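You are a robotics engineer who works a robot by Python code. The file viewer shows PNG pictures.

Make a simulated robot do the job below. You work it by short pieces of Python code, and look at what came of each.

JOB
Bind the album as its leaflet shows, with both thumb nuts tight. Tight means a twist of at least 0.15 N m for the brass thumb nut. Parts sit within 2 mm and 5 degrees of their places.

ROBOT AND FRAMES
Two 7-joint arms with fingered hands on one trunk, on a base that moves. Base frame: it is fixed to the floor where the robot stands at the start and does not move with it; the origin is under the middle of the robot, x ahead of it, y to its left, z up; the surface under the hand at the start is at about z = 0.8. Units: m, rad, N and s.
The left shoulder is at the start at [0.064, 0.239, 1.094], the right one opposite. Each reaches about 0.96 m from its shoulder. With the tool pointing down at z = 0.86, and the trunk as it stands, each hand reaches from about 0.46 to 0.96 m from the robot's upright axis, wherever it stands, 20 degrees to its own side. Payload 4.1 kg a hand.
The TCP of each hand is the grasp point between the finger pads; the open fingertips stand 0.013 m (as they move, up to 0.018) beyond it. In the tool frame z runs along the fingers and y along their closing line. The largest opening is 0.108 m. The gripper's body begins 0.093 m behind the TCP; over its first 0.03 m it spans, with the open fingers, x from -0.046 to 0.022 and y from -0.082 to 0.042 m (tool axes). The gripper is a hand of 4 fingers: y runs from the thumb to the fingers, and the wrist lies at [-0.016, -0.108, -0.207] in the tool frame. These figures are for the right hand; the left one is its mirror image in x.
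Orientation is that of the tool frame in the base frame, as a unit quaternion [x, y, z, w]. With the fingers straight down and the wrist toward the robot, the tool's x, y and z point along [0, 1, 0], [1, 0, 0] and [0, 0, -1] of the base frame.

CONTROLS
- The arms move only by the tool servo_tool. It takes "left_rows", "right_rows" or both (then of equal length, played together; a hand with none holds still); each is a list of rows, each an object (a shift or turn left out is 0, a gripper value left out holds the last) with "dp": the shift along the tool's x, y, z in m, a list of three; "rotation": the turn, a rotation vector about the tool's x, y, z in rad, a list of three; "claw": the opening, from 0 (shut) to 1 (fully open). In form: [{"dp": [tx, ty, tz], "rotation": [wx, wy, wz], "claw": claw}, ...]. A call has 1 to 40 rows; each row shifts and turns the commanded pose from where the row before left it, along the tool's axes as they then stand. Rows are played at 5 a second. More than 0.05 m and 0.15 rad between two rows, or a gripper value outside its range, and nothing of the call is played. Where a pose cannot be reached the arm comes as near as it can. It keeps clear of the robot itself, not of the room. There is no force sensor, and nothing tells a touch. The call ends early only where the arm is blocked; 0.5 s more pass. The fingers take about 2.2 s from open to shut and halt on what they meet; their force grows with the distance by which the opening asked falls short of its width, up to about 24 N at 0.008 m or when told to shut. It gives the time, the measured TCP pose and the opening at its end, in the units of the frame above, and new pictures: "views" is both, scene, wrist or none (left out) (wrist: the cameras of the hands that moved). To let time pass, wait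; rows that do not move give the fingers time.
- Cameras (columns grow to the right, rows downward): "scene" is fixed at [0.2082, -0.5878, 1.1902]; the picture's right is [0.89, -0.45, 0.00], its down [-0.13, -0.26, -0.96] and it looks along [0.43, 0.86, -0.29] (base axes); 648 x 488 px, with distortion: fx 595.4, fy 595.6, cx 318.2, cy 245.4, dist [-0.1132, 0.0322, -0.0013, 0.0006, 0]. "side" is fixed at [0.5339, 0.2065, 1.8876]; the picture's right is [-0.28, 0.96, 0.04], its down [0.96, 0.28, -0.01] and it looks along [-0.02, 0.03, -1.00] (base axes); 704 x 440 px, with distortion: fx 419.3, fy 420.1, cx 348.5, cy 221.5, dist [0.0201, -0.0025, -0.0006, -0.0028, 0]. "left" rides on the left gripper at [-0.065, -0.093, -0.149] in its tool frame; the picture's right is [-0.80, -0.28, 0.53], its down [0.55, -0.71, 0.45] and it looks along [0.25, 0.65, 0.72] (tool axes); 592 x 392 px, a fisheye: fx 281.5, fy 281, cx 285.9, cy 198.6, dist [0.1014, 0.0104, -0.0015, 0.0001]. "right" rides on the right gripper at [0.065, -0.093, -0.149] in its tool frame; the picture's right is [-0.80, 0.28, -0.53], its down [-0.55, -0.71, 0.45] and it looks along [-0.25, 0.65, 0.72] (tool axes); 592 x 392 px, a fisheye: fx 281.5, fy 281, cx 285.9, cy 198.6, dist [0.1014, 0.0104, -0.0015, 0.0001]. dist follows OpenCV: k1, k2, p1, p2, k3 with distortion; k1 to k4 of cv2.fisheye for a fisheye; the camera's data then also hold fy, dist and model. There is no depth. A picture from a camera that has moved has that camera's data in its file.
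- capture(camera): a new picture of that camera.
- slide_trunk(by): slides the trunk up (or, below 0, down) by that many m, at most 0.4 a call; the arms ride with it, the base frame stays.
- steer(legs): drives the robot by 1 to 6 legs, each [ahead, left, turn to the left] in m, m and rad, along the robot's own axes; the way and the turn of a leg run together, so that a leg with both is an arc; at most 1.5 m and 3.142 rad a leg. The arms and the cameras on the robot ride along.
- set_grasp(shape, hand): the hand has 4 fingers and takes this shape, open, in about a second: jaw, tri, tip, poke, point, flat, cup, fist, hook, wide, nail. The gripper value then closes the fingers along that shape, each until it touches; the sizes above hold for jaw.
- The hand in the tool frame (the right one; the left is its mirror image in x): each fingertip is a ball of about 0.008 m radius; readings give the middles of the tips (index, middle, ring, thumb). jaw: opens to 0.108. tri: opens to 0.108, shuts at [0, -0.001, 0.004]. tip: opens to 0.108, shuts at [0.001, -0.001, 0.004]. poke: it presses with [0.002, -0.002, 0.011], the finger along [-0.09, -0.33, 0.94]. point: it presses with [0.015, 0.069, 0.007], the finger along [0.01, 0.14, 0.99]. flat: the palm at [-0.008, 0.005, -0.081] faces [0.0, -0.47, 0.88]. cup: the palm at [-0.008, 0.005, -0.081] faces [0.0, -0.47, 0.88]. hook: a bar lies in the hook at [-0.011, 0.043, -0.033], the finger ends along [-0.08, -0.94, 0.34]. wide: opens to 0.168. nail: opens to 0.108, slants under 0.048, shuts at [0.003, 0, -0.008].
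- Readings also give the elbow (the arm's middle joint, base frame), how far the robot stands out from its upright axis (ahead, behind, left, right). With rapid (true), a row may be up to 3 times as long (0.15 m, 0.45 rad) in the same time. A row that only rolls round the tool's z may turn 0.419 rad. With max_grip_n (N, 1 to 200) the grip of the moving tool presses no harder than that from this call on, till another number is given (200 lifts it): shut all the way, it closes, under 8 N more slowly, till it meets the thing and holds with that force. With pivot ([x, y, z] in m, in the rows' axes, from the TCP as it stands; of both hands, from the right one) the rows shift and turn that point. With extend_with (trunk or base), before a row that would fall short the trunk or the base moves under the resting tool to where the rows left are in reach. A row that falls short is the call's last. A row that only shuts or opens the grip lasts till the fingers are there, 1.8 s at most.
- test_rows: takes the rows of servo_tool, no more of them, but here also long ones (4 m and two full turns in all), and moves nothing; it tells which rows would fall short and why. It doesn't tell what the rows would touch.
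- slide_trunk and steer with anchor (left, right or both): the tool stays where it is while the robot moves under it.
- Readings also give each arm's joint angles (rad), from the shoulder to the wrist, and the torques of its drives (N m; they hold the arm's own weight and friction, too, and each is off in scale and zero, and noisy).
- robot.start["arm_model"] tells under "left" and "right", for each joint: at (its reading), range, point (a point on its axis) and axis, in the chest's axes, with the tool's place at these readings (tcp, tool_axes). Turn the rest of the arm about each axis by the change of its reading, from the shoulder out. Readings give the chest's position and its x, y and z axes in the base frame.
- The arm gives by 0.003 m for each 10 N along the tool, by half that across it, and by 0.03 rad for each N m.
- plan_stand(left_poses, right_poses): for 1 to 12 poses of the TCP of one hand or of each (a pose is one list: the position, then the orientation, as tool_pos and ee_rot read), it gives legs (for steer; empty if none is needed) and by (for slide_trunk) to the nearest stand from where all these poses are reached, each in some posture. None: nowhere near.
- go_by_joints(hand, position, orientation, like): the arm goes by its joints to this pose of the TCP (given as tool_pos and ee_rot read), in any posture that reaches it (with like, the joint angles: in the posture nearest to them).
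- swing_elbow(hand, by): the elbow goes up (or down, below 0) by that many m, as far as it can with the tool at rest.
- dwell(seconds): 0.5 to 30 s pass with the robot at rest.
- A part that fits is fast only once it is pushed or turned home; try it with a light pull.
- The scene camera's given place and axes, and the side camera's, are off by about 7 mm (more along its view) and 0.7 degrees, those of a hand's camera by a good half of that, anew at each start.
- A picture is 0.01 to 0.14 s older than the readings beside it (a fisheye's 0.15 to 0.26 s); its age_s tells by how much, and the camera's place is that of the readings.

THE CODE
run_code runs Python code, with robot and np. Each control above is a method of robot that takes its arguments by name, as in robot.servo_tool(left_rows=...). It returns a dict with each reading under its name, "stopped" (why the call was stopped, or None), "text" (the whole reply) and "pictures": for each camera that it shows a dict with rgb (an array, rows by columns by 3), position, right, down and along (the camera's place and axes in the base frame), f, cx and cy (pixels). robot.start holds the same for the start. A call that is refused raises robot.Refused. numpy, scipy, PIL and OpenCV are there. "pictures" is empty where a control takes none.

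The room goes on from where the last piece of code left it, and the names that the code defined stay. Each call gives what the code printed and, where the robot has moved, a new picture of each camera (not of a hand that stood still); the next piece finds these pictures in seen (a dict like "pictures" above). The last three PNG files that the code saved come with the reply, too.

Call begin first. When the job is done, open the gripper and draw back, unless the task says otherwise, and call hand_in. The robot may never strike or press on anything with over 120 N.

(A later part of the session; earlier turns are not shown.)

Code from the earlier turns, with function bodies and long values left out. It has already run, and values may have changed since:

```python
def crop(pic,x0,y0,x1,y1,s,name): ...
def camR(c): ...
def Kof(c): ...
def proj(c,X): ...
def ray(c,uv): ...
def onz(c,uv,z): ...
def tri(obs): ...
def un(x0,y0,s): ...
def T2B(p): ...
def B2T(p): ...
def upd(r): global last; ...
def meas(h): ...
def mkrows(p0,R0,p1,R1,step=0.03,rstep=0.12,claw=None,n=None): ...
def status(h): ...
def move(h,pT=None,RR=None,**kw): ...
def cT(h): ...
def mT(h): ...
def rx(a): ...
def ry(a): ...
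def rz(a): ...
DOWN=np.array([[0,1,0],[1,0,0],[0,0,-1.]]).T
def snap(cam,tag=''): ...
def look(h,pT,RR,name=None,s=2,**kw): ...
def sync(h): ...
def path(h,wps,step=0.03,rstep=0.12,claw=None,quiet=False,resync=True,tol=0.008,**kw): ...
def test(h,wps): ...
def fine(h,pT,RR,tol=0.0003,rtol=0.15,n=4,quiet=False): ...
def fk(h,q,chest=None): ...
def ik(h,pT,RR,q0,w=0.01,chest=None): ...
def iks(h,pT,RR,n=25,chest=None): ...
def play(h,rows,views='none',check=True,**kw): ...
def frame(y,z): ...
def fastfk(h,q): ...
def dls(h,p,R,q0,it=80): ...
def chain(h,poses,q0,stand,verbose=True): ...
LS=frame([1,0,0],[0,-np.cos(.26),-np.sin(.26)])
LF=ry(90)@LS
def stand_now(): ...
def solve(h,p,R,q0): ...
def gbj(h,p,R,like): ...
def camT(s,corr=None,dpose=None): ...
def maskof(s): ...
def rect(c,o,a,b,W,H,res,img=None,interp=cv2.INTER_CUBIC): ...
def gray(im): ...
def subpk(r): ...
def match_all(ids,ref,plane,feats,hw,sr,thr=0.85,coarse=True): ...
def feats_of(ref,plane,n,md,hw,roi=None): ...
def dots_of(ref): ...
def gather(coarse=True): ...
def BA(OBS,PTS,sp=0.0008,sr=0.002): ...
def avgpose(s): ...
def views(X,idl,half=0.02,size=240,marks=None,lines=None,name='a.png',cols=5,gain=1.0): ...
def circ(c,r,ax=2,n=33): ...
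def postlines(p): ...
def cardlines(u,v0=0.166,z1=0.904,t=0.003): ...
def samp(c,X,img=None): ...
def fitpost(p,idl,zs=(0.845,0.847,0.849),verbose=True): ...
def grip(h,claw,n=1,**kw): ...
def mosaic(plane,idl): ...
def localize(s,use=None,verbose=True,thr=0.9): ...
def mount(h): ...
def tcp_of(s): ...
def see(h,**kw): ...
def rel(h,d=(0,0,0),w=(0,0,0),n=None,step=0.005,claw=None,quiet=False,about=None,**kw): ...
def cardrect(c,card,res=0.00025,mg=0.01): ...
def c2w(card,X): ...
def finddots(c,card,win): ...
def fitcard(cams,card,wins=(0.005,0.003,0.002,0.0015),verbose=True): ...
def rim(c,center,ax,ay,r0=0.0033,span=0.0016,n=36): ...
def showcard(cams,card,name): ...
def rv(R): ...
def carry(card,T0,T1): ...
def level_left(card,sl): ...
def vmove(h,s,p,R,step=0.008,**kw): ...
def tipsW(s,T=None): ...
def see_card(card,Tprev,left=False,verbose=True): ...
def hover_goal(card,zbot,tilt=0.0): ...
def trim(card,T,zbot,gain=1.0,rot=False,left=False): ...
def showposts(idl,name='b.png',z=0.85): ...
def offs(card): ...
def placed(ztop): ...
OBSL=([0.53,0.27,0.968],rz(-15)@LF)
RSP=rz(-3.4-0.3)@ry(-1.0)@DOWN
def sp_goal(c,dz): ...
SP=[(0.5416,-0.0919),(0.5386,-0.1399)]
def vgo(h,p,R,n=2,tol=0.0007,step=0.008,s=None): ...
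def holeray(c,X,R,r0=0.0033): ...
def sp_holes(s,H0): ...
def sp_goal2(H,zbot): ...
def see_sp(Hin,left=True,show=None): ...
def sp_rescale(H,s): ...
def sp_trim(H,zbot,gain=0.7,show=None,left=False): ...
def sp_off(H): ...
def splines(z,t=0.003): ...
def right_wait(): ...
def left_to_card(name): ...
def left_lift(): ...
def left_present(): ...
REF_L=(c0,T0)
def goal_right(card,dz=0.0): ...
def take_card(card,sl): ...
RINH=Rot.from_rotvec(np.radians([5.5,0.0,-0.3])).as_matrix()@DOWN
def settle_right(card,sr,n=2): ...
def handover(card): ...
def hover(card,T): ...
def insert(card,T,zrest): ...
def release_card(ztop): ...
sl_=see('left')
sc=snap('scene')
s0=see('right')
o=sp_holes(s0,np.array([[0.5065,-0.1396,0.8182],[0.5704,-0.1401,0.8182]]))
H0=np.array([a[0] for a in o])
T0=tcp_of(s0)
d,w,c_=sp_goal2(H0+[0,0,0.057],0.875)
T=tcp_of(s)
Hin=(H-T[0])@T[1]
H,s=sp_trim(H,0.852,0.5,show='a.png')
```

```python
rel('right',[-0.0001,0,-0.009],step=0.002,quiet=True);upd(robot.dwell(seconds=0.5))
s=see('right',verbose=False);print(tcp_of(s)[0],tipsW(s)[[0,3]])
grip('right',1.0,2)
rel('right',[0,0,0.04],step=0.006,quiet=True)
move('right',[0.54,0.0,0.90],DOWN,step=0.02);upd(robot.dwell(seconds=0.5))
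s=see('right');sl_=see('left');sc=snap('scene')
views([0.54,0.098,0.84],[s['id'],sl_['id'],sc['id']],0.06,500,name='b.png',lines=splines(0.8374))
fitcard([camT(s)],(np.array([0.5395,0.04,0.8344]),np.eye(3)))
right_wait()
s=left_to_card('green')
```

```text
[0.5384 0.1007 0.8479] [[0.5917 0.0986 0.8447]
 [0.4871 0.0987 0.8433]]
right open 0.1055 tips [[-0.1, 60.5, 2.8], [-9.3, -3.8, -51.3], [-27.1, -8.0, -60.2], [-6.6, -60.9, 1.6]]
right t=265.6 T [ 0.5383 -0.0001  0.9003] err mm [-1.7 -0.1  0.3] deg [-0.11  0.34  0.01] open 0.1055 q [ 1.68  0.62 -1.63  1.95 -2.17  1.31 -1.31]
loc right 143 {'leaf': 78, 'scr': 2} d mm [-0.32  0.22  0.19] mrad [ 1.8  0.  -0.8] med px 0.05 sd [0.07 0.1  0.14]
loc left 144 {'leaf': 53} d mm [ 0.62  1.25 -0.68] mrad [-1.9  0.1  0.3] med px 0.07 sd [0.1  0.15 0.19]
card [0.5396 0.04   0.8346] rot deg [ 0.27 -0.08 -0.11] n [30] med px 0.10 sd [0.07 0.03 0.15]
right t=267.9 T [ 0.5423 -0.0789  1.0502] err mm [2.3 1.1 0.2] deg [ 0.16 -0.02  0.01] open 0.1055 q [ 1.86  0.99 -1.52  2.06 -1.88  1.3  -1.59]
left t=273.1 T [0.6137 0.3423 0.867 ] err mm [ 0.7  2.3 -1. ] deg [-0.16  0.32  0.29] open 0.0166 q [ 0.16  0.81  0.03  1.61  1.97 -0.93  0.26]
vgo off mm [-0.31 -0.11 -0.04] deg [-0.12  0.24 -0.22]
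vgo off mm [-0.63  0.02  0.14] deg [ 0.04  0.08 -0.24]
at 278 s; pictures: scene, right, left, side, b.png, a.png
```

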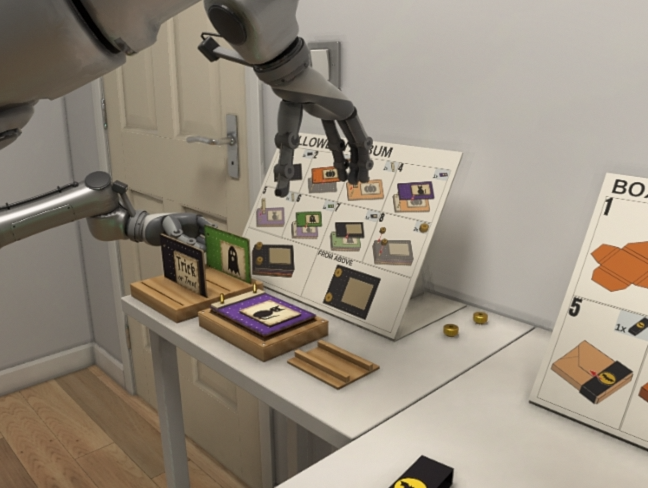

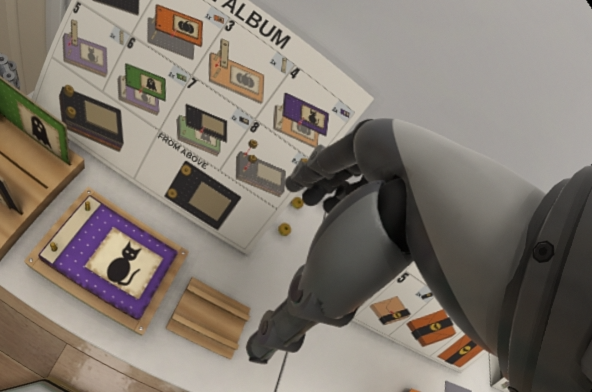

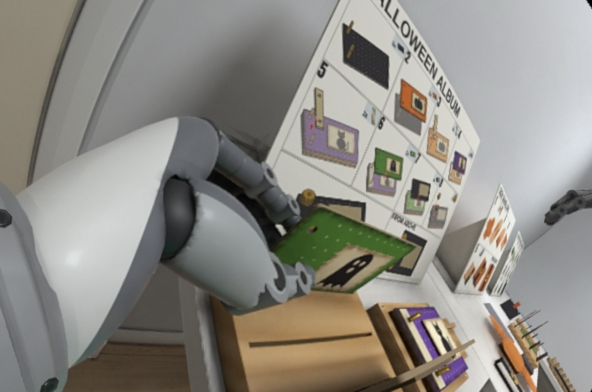

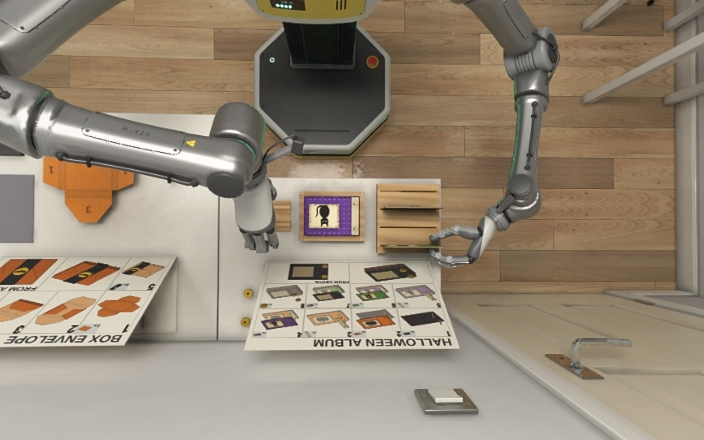

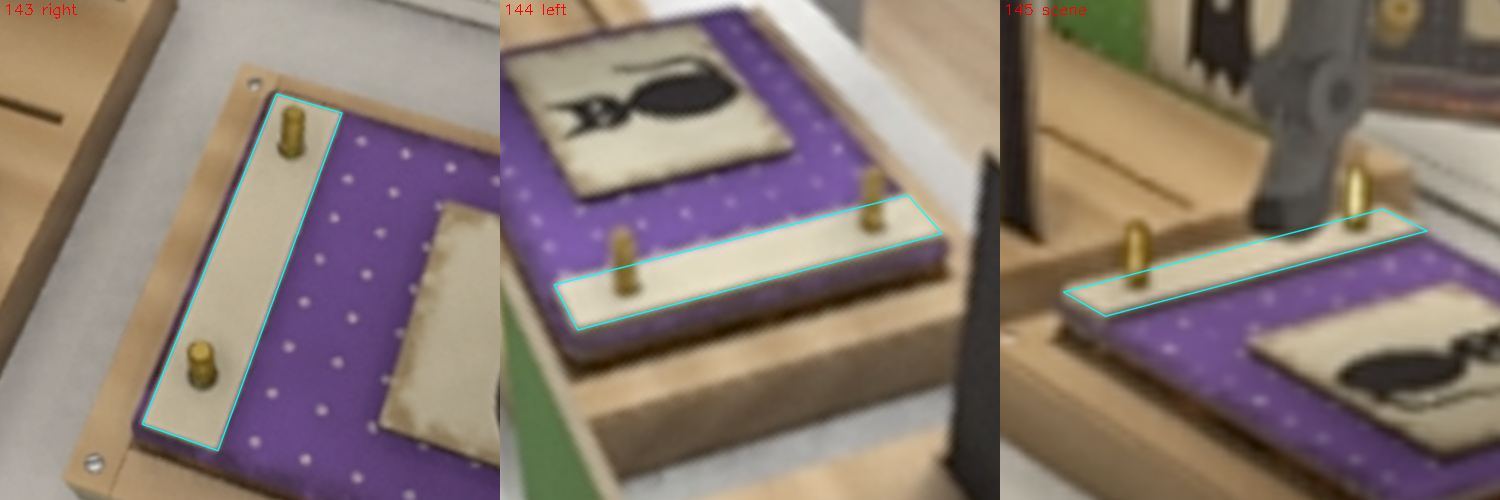

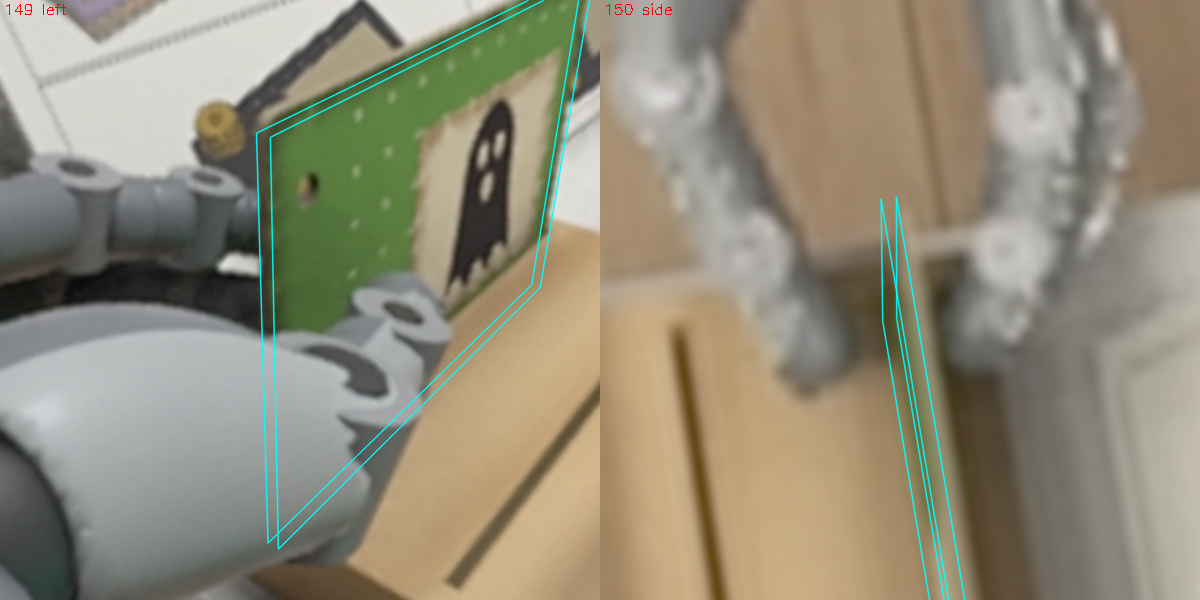

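```python
rel('left',[0.0013,0,0],quiet=True)
left_lift()
def left_present():
    path('left',[([0.55,0.22,1.0],ry(45)@LS),([0.552,0.10,0.985],ry(-2.0)@rx(-2.0)@rz(0.5)@LF)],step=0.02,rstep=0.08)
    path('right',[([0.54,0.03,1.035],DOWN)],claw=1.0);upd(robot.dwell(seconds=0.5))
    sr=see('right');sl=see('left');return sr,sl
sr_,sl_=left_present()
card=carry(REF_L[0],REF_L[1],tcp_of(sl_))
card=fitcard([camT(sr_)],card);fitcard([camT(sl_)],card)
showcard([camT(sr_),camT(sl_)],card,'a.png')
```

```text
left open 0.0004 tips [[-8.8, 5.8, 5.3], [9.8, 7.9, 3.8], [28.2, 7.4, 1.0], [-0.7, -8.3, 2.8]]
left open 0.0 tips [[-9.1, 5.5, 4.5], [10.1, 7.5, 3.8], [27.6, 6.7, -0.7], [-0.7, -8.3, 2.8]]
left t=285.0 T [0.6143 0.2905 1.002 ] err mm [1.  1.8 1.2] deg [-0.17  0.29  0.02] open 0.0 q [ 0.22  1.   -0.02  1.94  1.85 -0.76  0.7 ]
left t=289.5 T [0.5511 0.0998 0.9829] err mm [-0.9 -0.2 -2.1] deg [ 0.17 -0.35  0.21] open 0.0 q [ 0.74  0.99 -0.59  1.96  2.01 -1.23  2.18]
right t=291.5 T [0.5397 0.0314 1.0379] err mm [-0.3  1.4  2.9] deg [ 0.16 -0.02  0.01] open 0.1042 q [ 1.9   0.68 -1.51  1.89 -1.88  1.36 -1.46]
loc right 151 {'leaf': 97, 'scr': 1} d mm [ 0.99  0.   -0.47] mrad [ 0.8 -0.5 -0.3] med px 0.06 sd [0.12 0.15 0.19]
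loc left 152 {'leaf': 66} d mm [ 0.93  0.27 -0.04] mrad [-2.4 -1.8  0.8] med px 0.07 sd [0.06 0.07 0.1 ]
card [0.5422 0.044  0.9898] rot deg [-3.42 -3.73  0.24] n [28] med px 0.10 sd [0.08 0.04 0.17]
card [0.5426 0.045  0.9896] rot deg [-3.66 -3.53 -0.2 ] n [20] med px 0.14 sd [0.12 0.22 0.1 ]
at 292 s; pictures: scene, right, left, side, a.png
```

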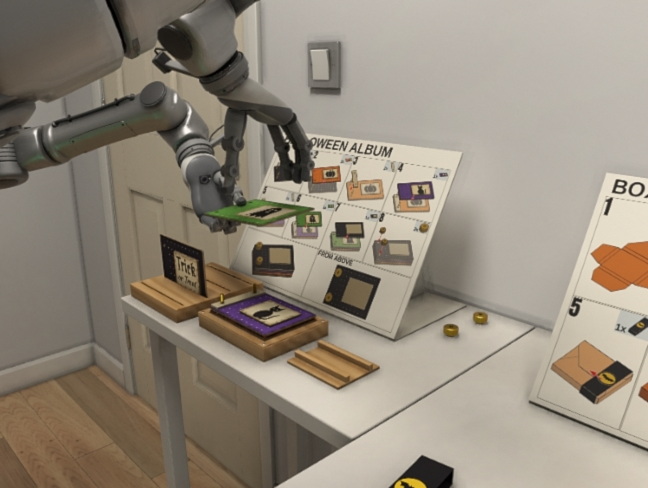

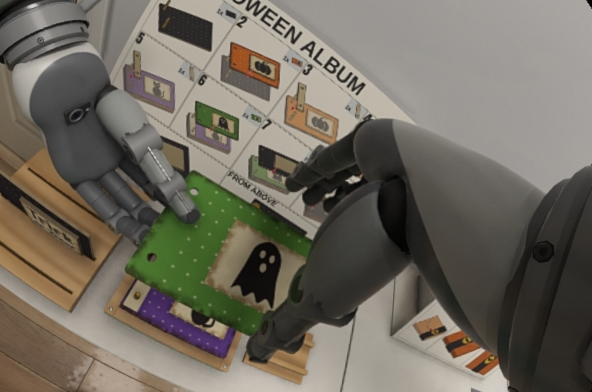

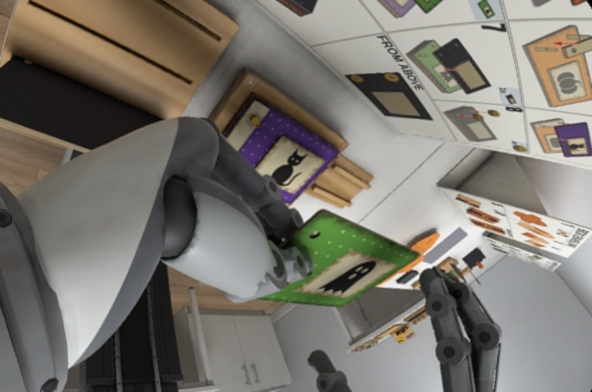

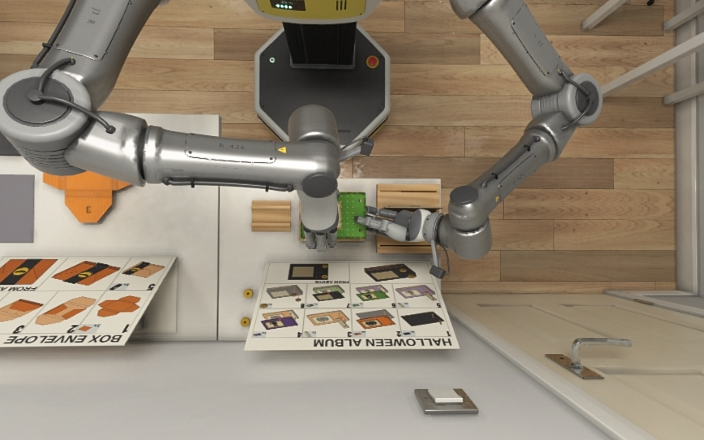

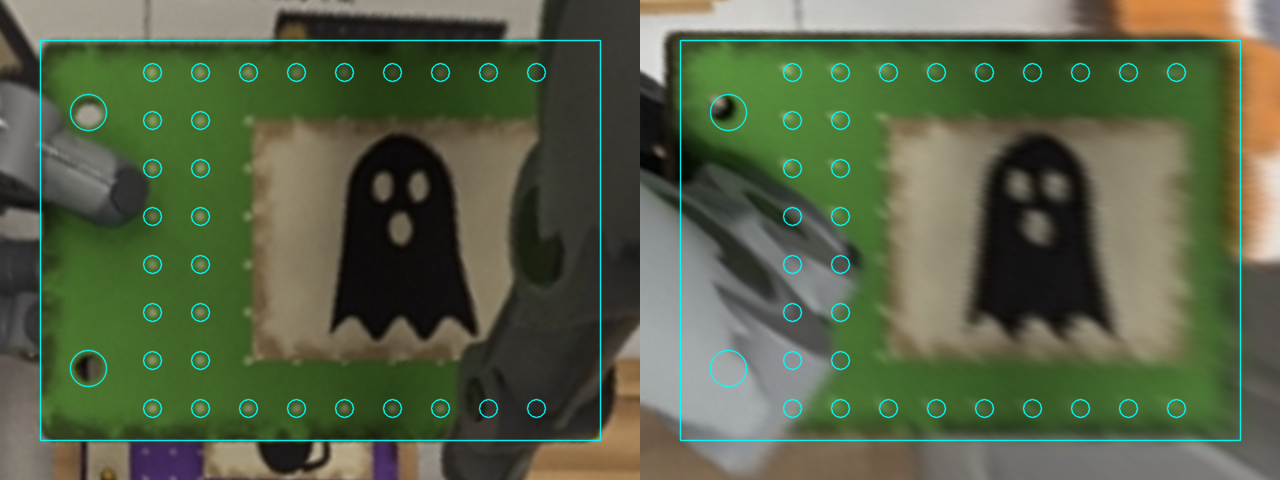

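```python
def goal_right(card,dz=0.0):
    R=card[1]@RINH;return c2w(card,[0,-0.002,-0.0012+dz])[0]-R@np.array([-0.008,0.0005,0.0036]),R
def take_card(card,sl):
    card,sl,sr=level_left(card,sl)
    p,R=goal_right(card,0.018);vmove('right',sr,p,R,claw=1.0,quiet=True);upd(robot.dwell(seconds=0.5))
    sr=see('right',verbose=False);card=fitcard([camT(sr)],card)
    p,R=goal_right(card,0.018);print('off',(tcp_of(sr)[0]-p)*1000)
    p,R=goal_right(card);vmove('right',sr,p,R,step=0.004,quiet=True);upd(robot.dwell(seconds=0.5))
    sr=see('right',verbose=False);card=fitcard([camT(sr)],card)
    card,sr=settle_right(card,sr)
    sl=see('left',verbose=False);views(card[0],[sr['id'],sl['id']],0.08,600,marks=tipsW(sr),name='a.png')
    return card,sr,sl
card,sr_,sl_=take_card(card,sl_)
```

```text
left t=293.3 T [0.5526 0.0991 0.9871] err mm [ 0.6 -1.  -0.6] deg [ 0.08  0.04 -0.05] open 0.0 q [ 0.79  0.99 -0.61  1.94  2.04 -1.29  2.25]
loc left 153 {'leaf': 58} d mm [-0.56  0.67 -0.52] mrad [-2.1 -0.  -0.4] med px 0.07 sd [0.07 0.08 0.11]
loc right 154 {'leaf': 96, 'scr': 1} d mm [ 0.84  0.11 -0.44] mrad [ 0.8 -0.7 -0. ] med px 0.06 sd [0.12 0.14 0.19]
card [0.5423 0.0445 0.9901] rot deg [-0.73  0.56  0.05] n [28, 20] med px 0.21 sd [0.03 0.03 0.04]
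card [0.5421 0.0444 0.9901] rot deg [-0.21  0.36  0.1 ] n [24] med px 0.08 sd [0.07 0.04 0.13]
off [ 0.5834  0.023  -3.4624]
card [0.542  0.0444 0.9905] rot deg [-0.26  0.52  0.06] n [24] med px 0.09 sd [0.07 0.04 0.11]
off [0.1 0.4 1. ] [ 0.1 -0.  -0.2]
card [0.5421 0.0444 0.9902] rot deg [-0.2   0.4   0.12] n [24] med px 0.08 sd [0.07 0.04 0.1 ]
off [0.4 0.3 0.3] [-0.1 -0.5  0.3]
[[ 61.   14.3   1.3]
 [ 60.4  -3.9  -3.1]
 [ 60.7 -21.8   0.8]
 [-61.    0.2   1.8]]
at 299 s; pictures: scene, right, left, side, a.png
```

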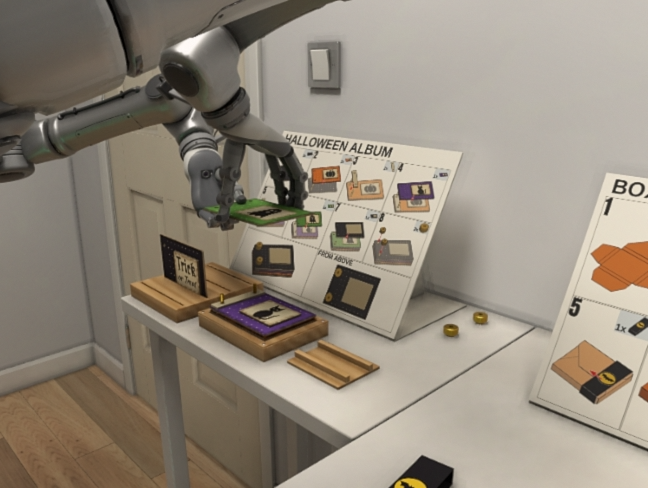

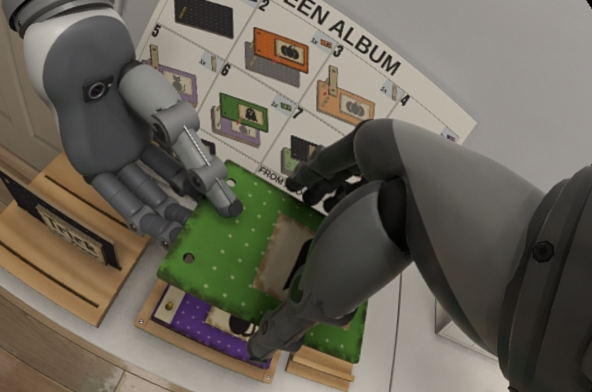

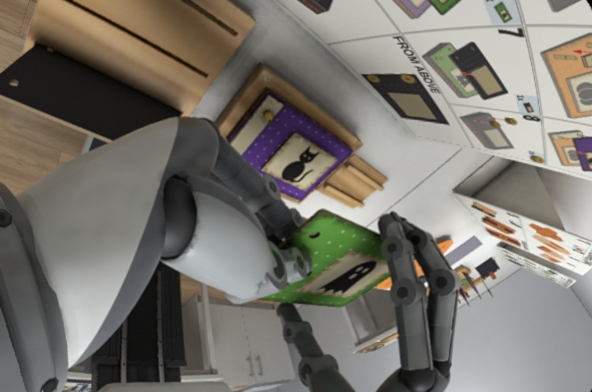

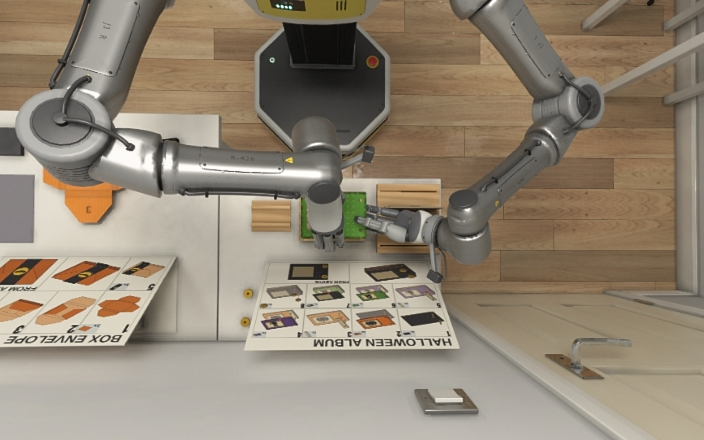

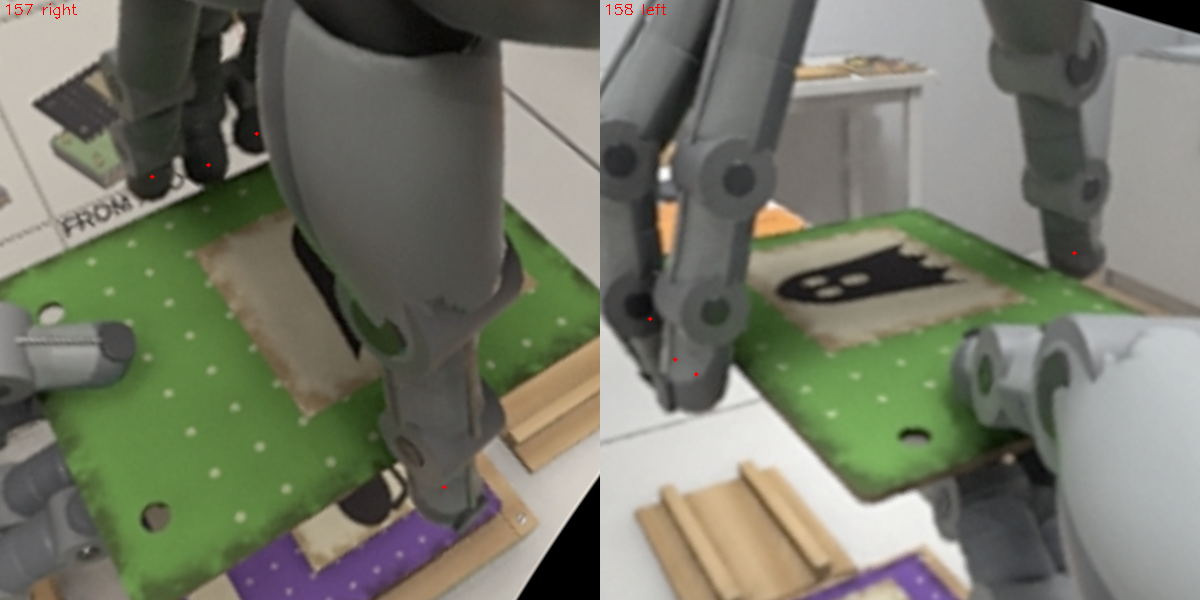

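```python
rel('right',[0,0,-0.0009],quiet=True)
card,T,s=handover(card)
rel('left',[0.012,0.05,0],step=0.015,quiet=True)
card,T,s=hover(card,T)
```

```text
right open 0.0984 tips [[8.7, 56.1, 3.8], [-9.7, 57.4, 4.6], [-27.2, 54.9, 0.3], [-6.7, -57.1, 3.9]]
right open 0.0983 tips [[8.2, 55.8, 4.2], [-9.9, 55.5, 4.5], [-26.4, 56.1, 0.0], [-7.3, -56.1, 2.3]]
card [0.5413 0.0445 0.9909] rot deg [-0.69  0.34 -0.8 ] n [24] med px 0.08 sd [0.07 0.04 0.11]
[[ 55.4  14.8  -1.9]
 [ 55.2  -3.2  -4.1]
 [ 55.9 -20.   -1.4]
 [-56.4  -1.5  -0.5]]
left open 0.0168 tips [[-7.7, 15.4, 4.2], [9.1, 15.7, 4.6], [27.0, 16.6, 0.2], [-0.2, -15.3, 3.4]]
160 t 303.4 hole-post n [2.99 5.15] f [2.98 4.23] zbot [987.6 987.3] rot [-1.12  0.32 -0.91] in hand [51.3  0.5 10.4] [-6.57 -0.56 -0.37] tcp [541.7  50.6 992.9]
161 t 306.2 hole-post n [2.92 5.41] f [2.92 4.74] zbot [988.6 987.9] rot [-0.53  0.69 -0.69] in hand [51.6  0.3  9.5] [-5.98 -0.19 -0.12] tcp [541.8  50.7 992.8]
162 t 309.0 hole-post n [ 0.77 -0.33] f [ 0.77 -0.52] zbot [863.8 864.3] rot [ 0.35 -0.47 -0.26] in hand [51.7  0.6  9.1] [-5.63 -0.33 -0.28] tcp [539.7  45.2 867.7]
cmd [-0.61  0.34 -7.55] [-0.34  0.47  0.17]
163 t 310.8 hole-post n [-0.11  0.17] f [-0.11  0.12] zbot [856.3 856.4] rot [-0.89 -0.06 -0.13] in hand [51.5  0.4  9.9] [-6.44 -0.29 -0.14] tcp [539.   45.8 861.2]
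loc left 164 {'leaf': 38} d mm [ 0.18  0.87 -0.4 ] mrad [-2.  -0.7  0.3] med px 0.08 sd [0.12 0.17 0.22]
card [0.5397 0.0409 0.86  ] rot deg [-1.14 -0.07 -0.29] n [24] med px 0.16 sd [0.25 0.5  0.39]
at 311 s; pictures: scene, right, left, side, b.png
```

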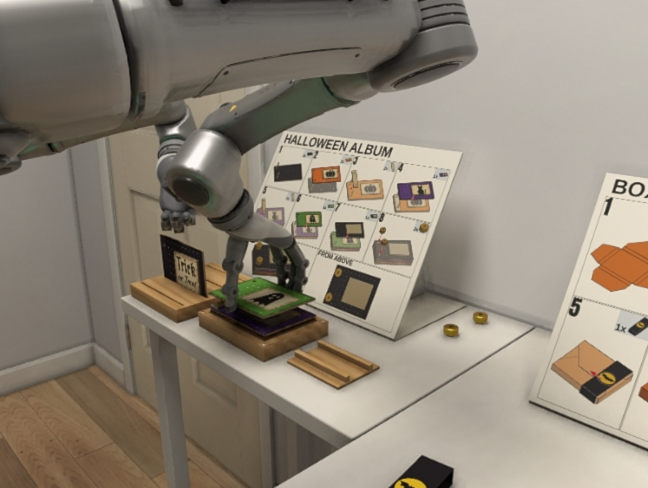

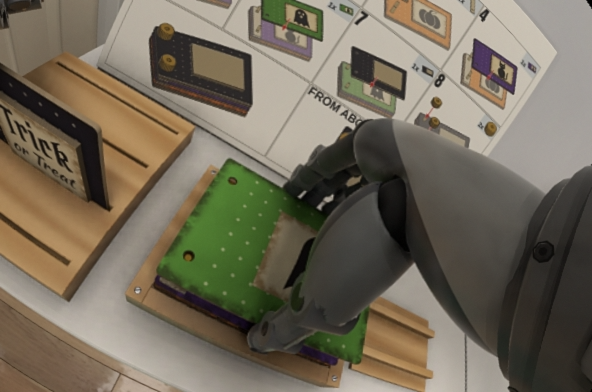

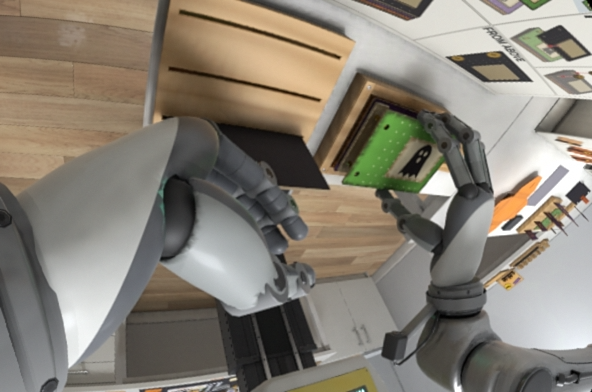

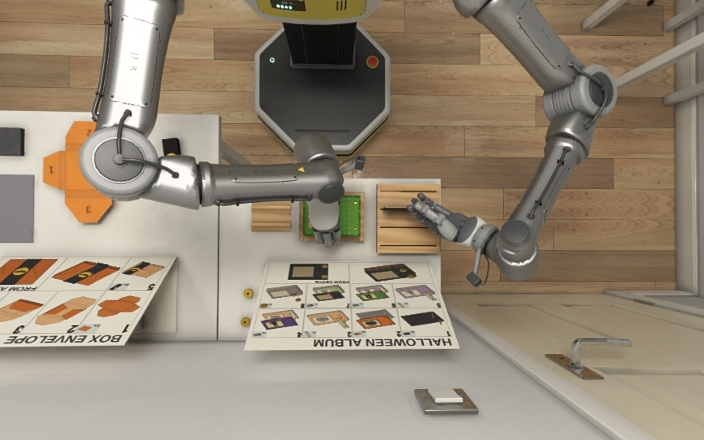

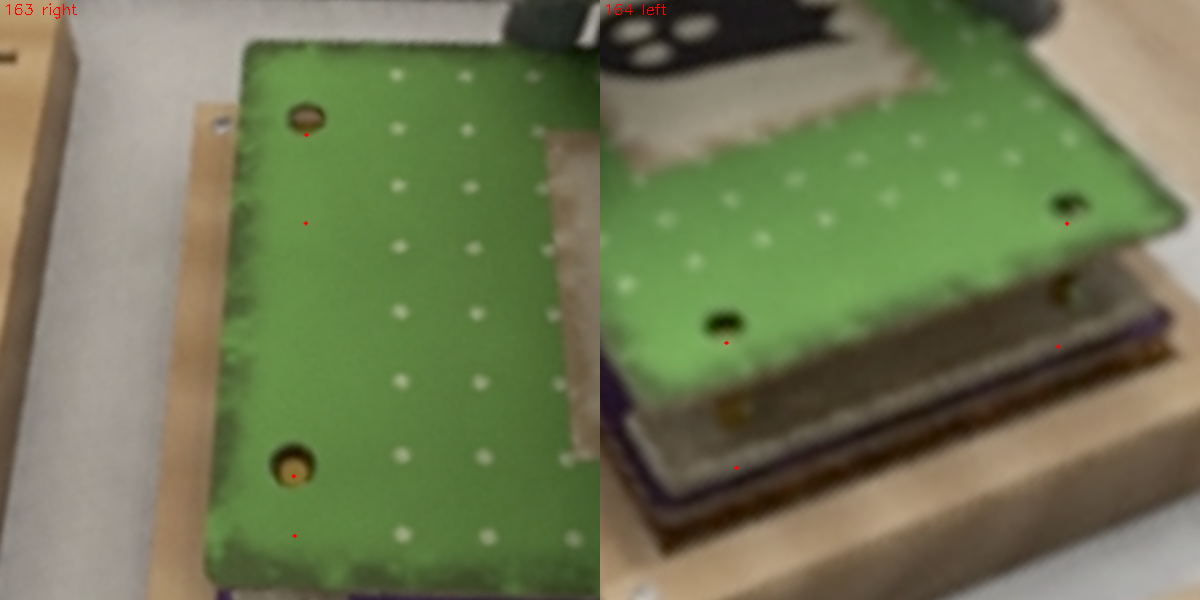

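```python
card,T,s,ok=insert(card,T,0.8405)
if ok:
    card=release_card(0.8404)
```

```text
cmd [ 0.06 -0.07 -5.83] [0. 0. 0.]
165 t 312.4 hole-post n [-0.18 -0.22] f [-0.18 -0.22] zbot [850.8 851.1] rot [-0.31 -0.28 -0.1 ] in hand [51.7  0.3  9.4] [-5.86 -0.54 -0.11] tcp [539.1  45.4 855.3]
goal 0.841
cmd [ 0.09  0.11 -4.97] [0. 0. 0.]
166 t 314.1 hole-post n [0.64 0.12] f [0.64 0.07] zbot [845.9 846.1] rot [-0.57 -0.16 -0.13] in hand [51.5  0.3  9.6] [-6.12 -0.4  -0.15] tcp [539.8  45.8 850.6]
cmd [-0.32 -0.05 -5.02] [0. 0. 0.]
167 t 315.7 hole-post n [0.17 0.47] f [0.16 0.49] zbot [842.  842.7] rot [ 0.13 -0.65 -0.07] in hand [51.6  0.2  8.8] [-5.41 -0.89 -0.09] tcp [539.5  46.2 846.1]
[0.8418 0.8415 0.843  0.8423]
right open 0.1049 tips [[8.8, 59.0, 4.1], [-10.0, 62.4, 4.3], [-27.0, 62.2, 0.5], [-7.0, -61.1, 1.5]]
loc right 168 {'leaf': 77, 'scr': 1} d mm [-0.1   0.36  0.23] mrad [0.8 0.8 0.6] med px 0.05 sd [0.08 0.11 0.17]
loc left 169 {'leaf': 38} d mm [ 0.24  0.86 -0.46] mrad [-2.6 -1.3  2.1] med px 0.09 sd [0.13 0.17 0.23]
card [0.5394 0.0404 0.8409] rot deg [ 0.1  -0.05  0.14] n [25] med px 0.08 sd [0.1  0.04 0.2 ]
at 319 s; pictures: scene, right, side, b.png
```

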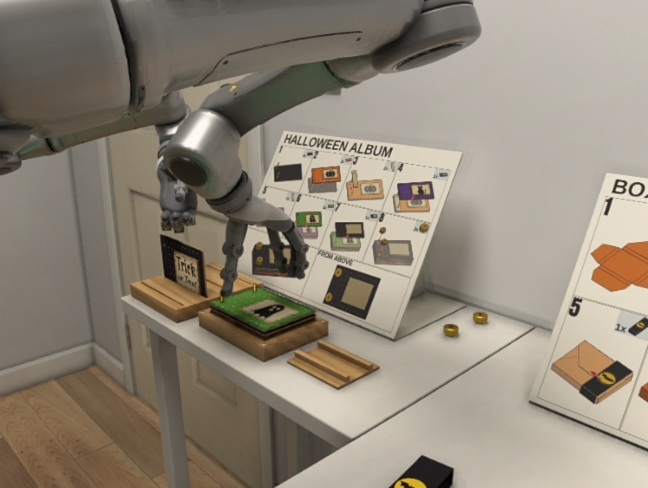

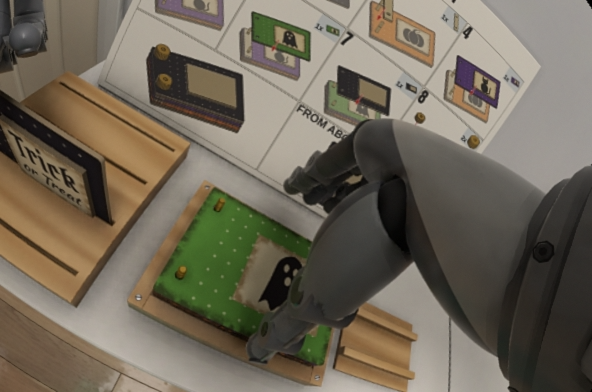

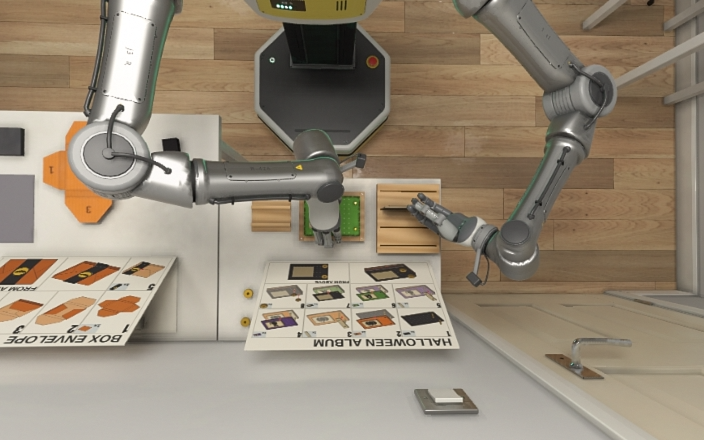

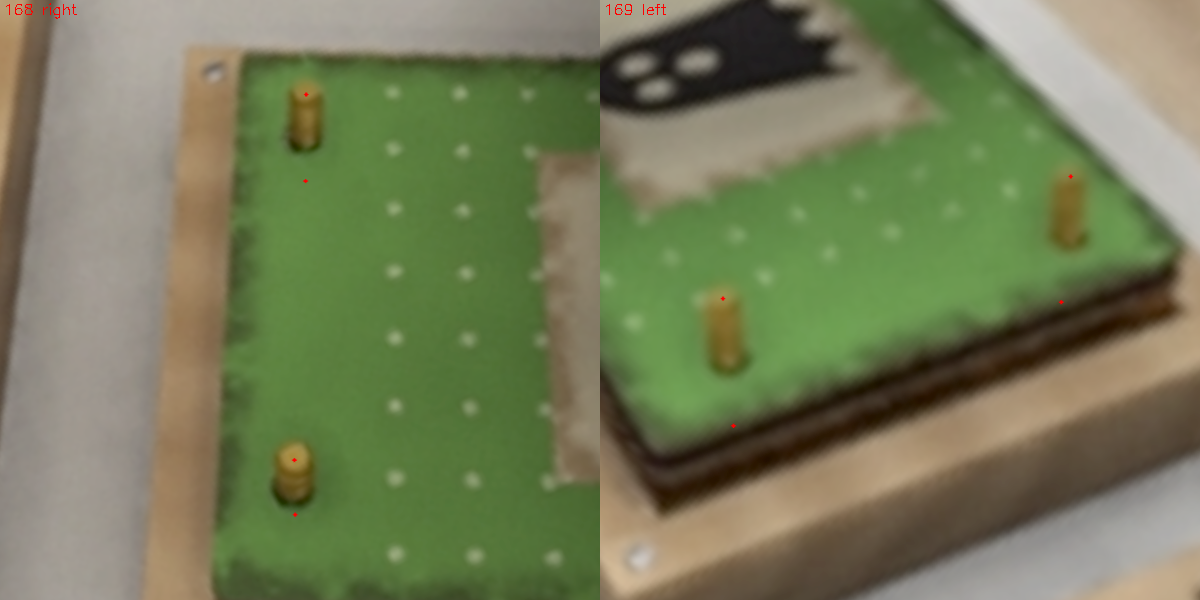

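```python
move('right',[0.54,0.0,0.92],DOWN,step=0.02,quiet=True)
right_wait()
s=left_to_card('black')
```

```text
right t=322.1 T [ 0.5366 -0.0803  1.0492] err mm [-3.4 -0.3 -0.8] deg [ 0.18  0.14 -0.08] open 0.1056 q [ 1.91  0.98 -1.57  2.07 -1.86  1.27 -1.57]
left t=327.3 T [0.5199 0.3392 0.8661] err mm [-1.1 -0.8 -1.9] deg [ 0.   -0.13  0.  ] open 0.0165 q [-0.11  0.84  0.14  1.88  1.99 -0.89  0.28]
vgo off mm [-0.49  0.48  0.51] deg [ 0.11 -0.14  0.1 ]
vgo off mm [-0.83  0.52 -0.15] deg [ 0.04 -0.04 -0.36]
at 331 s; pictures: scene, right, left, side, a.png
```

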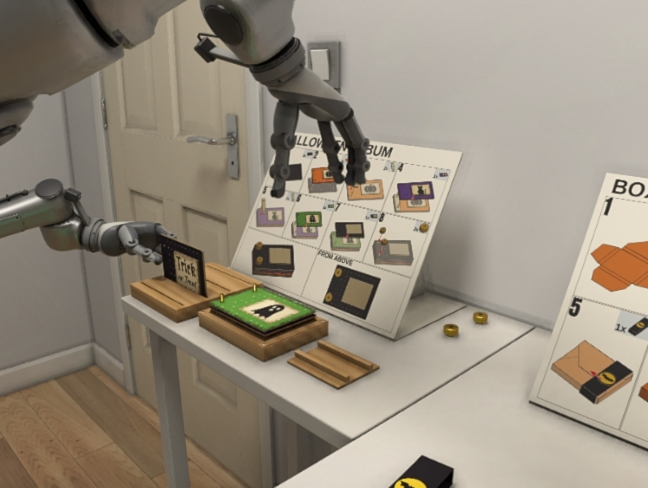

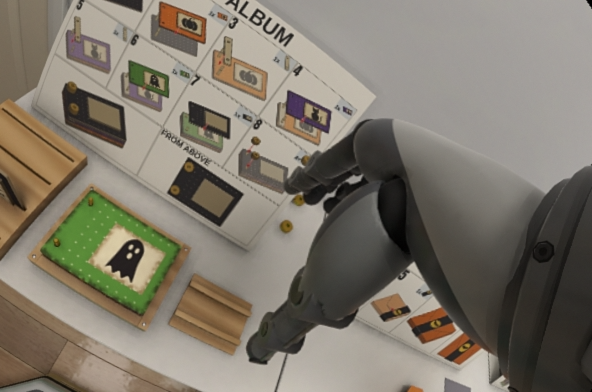

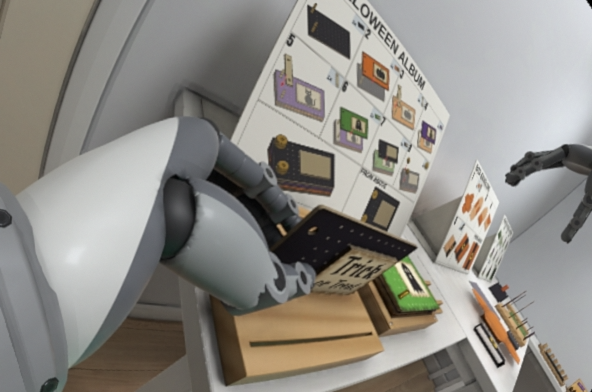

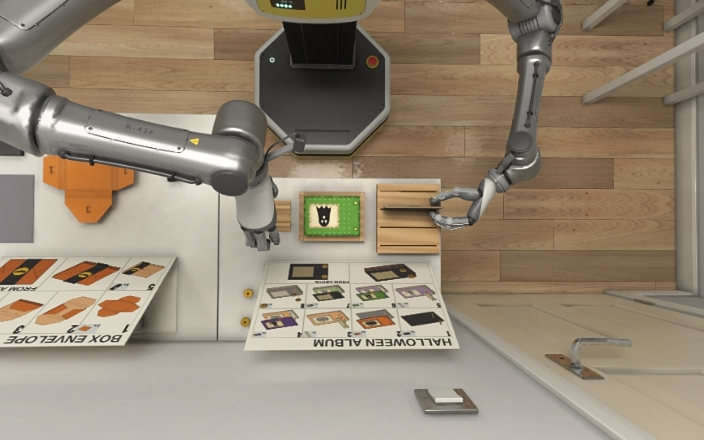

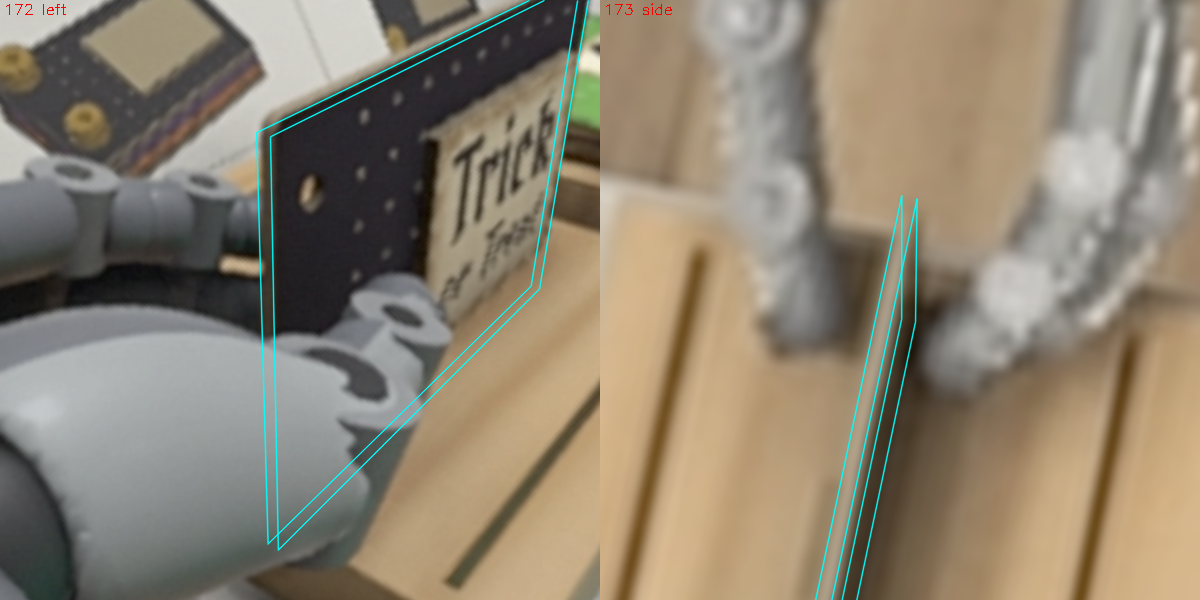

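```python
rel('left',[0.0007,0,0],quiet=True)
left_lift()
sr_,sl_=left_present()
card=carry(REF_L[0],REF_L[1],tcp_of(sl_))
card=fitcard([camT(sr_)],card);fitcard([camT(sl_)],card)
showcard([camT(sr_),camT(sl_)],card,'a.png')
```

```text
left open 0.0 tips [[-8.3, 6.3, 5.1], [9.3, 7.3, 5.0], [27.0, 8.1, 0.5], [-1.2, -7.8, 2.8]]
left open 0.0 tips [[-8.6, 6.1, 4.5], [9.1, 7.1, 5.8], [28.1, 7.5, 0.1], [-1.2, -7.8, 2.8]]
left t=337.6 T [0.521  0.2896 1.0005] err mm [-1.3 -0.8 -0.3] deg [ 0.45 -0.2  -0.06] open 0.0 q [-0.07  1.03  0.16  2.19  1.86 -0.72  0.74]
left t=342.1 T [0.5509 0.0993 0.9858] err mm [-1.1 -0.7  0.8] deg [-0.1  -0.11  0.04] open 0.0 q [ 0.73  0.99 -0.57  1.96  2.01 -1.24  2.19]
right t=343.6 T [0.5395 0.0282 1.0338] err mm [-0.5 -1.8 -1.2] deg [ 0.39 -0.14 -0.24] open 0.1056 q [ 1.93  0.68 -1.56  1.9  -1.86  1.33 -1.44]
loc right 174 {'leaf': 96, 'scr': 1} d mm [-0.01 -0.34 -0.01] mrad [ 0.9 -0.3  0.1] med px 0.06 sd [0.12 0.15 0.17]
loc left 175 {'leaf': 67} d mm [0.85 1.97 0.04] mrad [-2.1 -2.1  0.4] med px 0.07 sd [0.06 0.08 0.1 ]
card [0.5408 0.045  0.9892] rot deg [ 0.   -0.66 -1.33] n [28] med px 0.08 sd [0.08 0.04 0.16]
card [0.5412 0.0459 0.9894] rot deg [-0.21 -0.46 -1.47] n [19] med px 0.16 sd [0.1  0.19 0.1 ]
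at 344 s; pictures: scene, right, left, side, a.png
```

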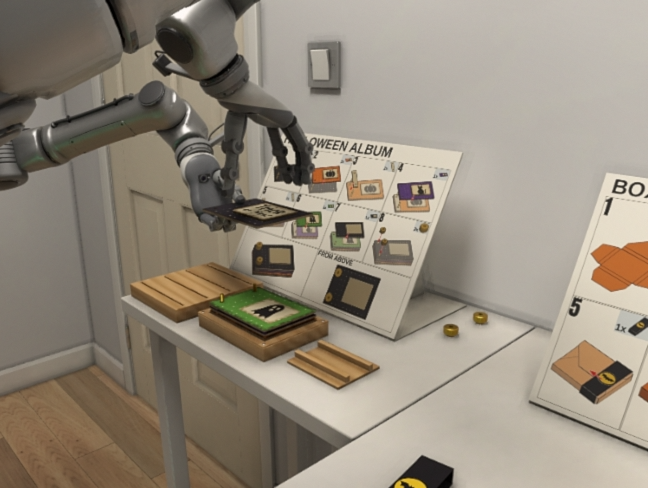

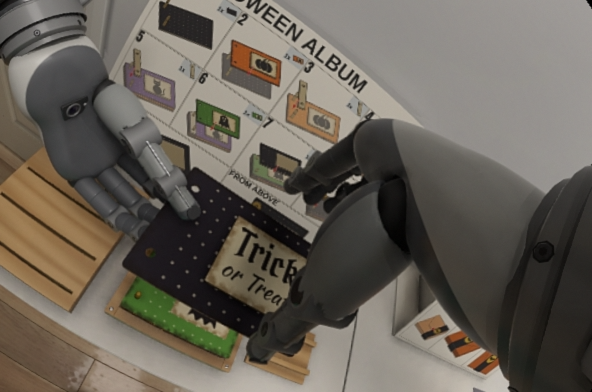

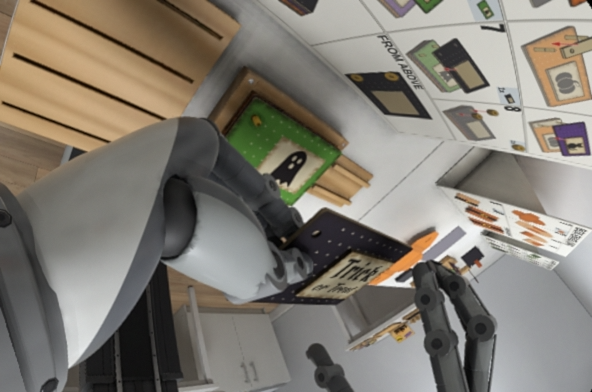

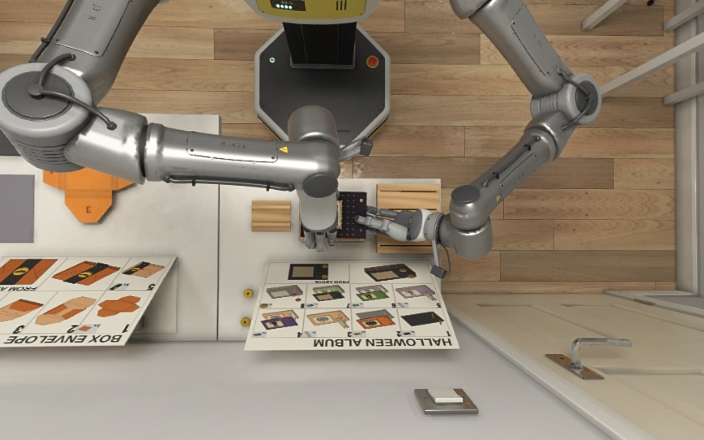

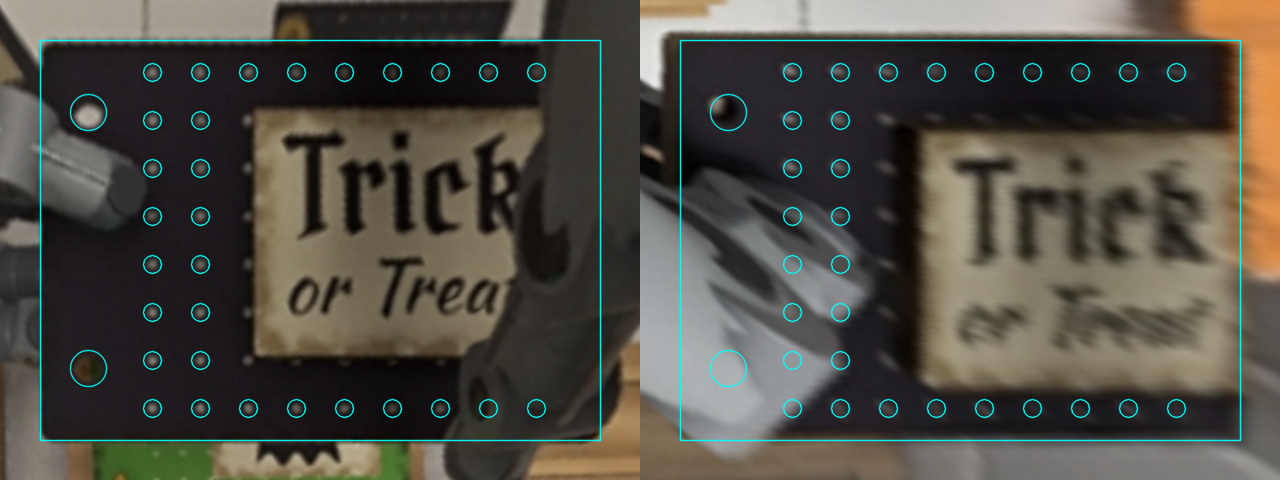

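```python
def goal_right(card,dz=0.0):
    R=card[1]@RINH;return c2w(card,[0,-0.003,-0.0019+dz])[0]-R@np.array([-0.008,0.0005,0.0036]),R
card,sr_,sl_=take_card(card,sl_)
```

```text
left t=345.4 T [0.5491 0.1002 0.9861] err mm [-1.6 -0.1  1.2] deg [-0.29  0.14 -0.17] open 0.0 q [ 0.73  1.   -0.57  1.97  2.01 -1.23  2.21]
loc left 176 {'leaf': 65} d mm [ 0.42  1.31 -0.97] mrad [-2.  -2.2 -0.1] med px 0.07 sd [0.06 0.08 0.11]
loc right 177 {'leaf': 99, 'scr': 1} d mm [-0.13 -0.76  0.29] mrad [ 1.2 -0.1  0.2] med px 0.06 sd [0.11 0.15 0.16]
card [0.5407 0.0445 0.989 ] rot deg [-0.23  0.87  0.5 ] n [28, 22] med px 0.17 sd [0.03 0.03 0.05]
card [0.5407 0.0443 0.9896] rot deg [ 0.01 -0.32  0.32] n [24] med px 0.09 sd [0.08 0.04 0.14]
off [ 0.7029  0.2226 -0.0508]
card [0.5408 0.0445 0.9897] rot deg [ 0.02 -0.22  0.51] n [23] med px 0.08 sd [0.07 0.03 0.11]
off [ 0.2 -0.9  0.3] [-0.  -0.3 -0.1]
card [0.5408 0.0444 0.9896] rot deg [ 0.09 -0.22  0.59] n [23] med px 0.07 sd [0.08 0.04 0.11]
off [0.1 0.1 0.4] [-0.3  0.1  0.5]
[[ 58.8  13.1  -0.3]
 [ 62.   -5.6  -2.4]
 [ 61.7 -24.    0.2]
 [-61.5  -1.2   0.6]]
at 352 s; pictures: scene, right, left, side, a.png
```

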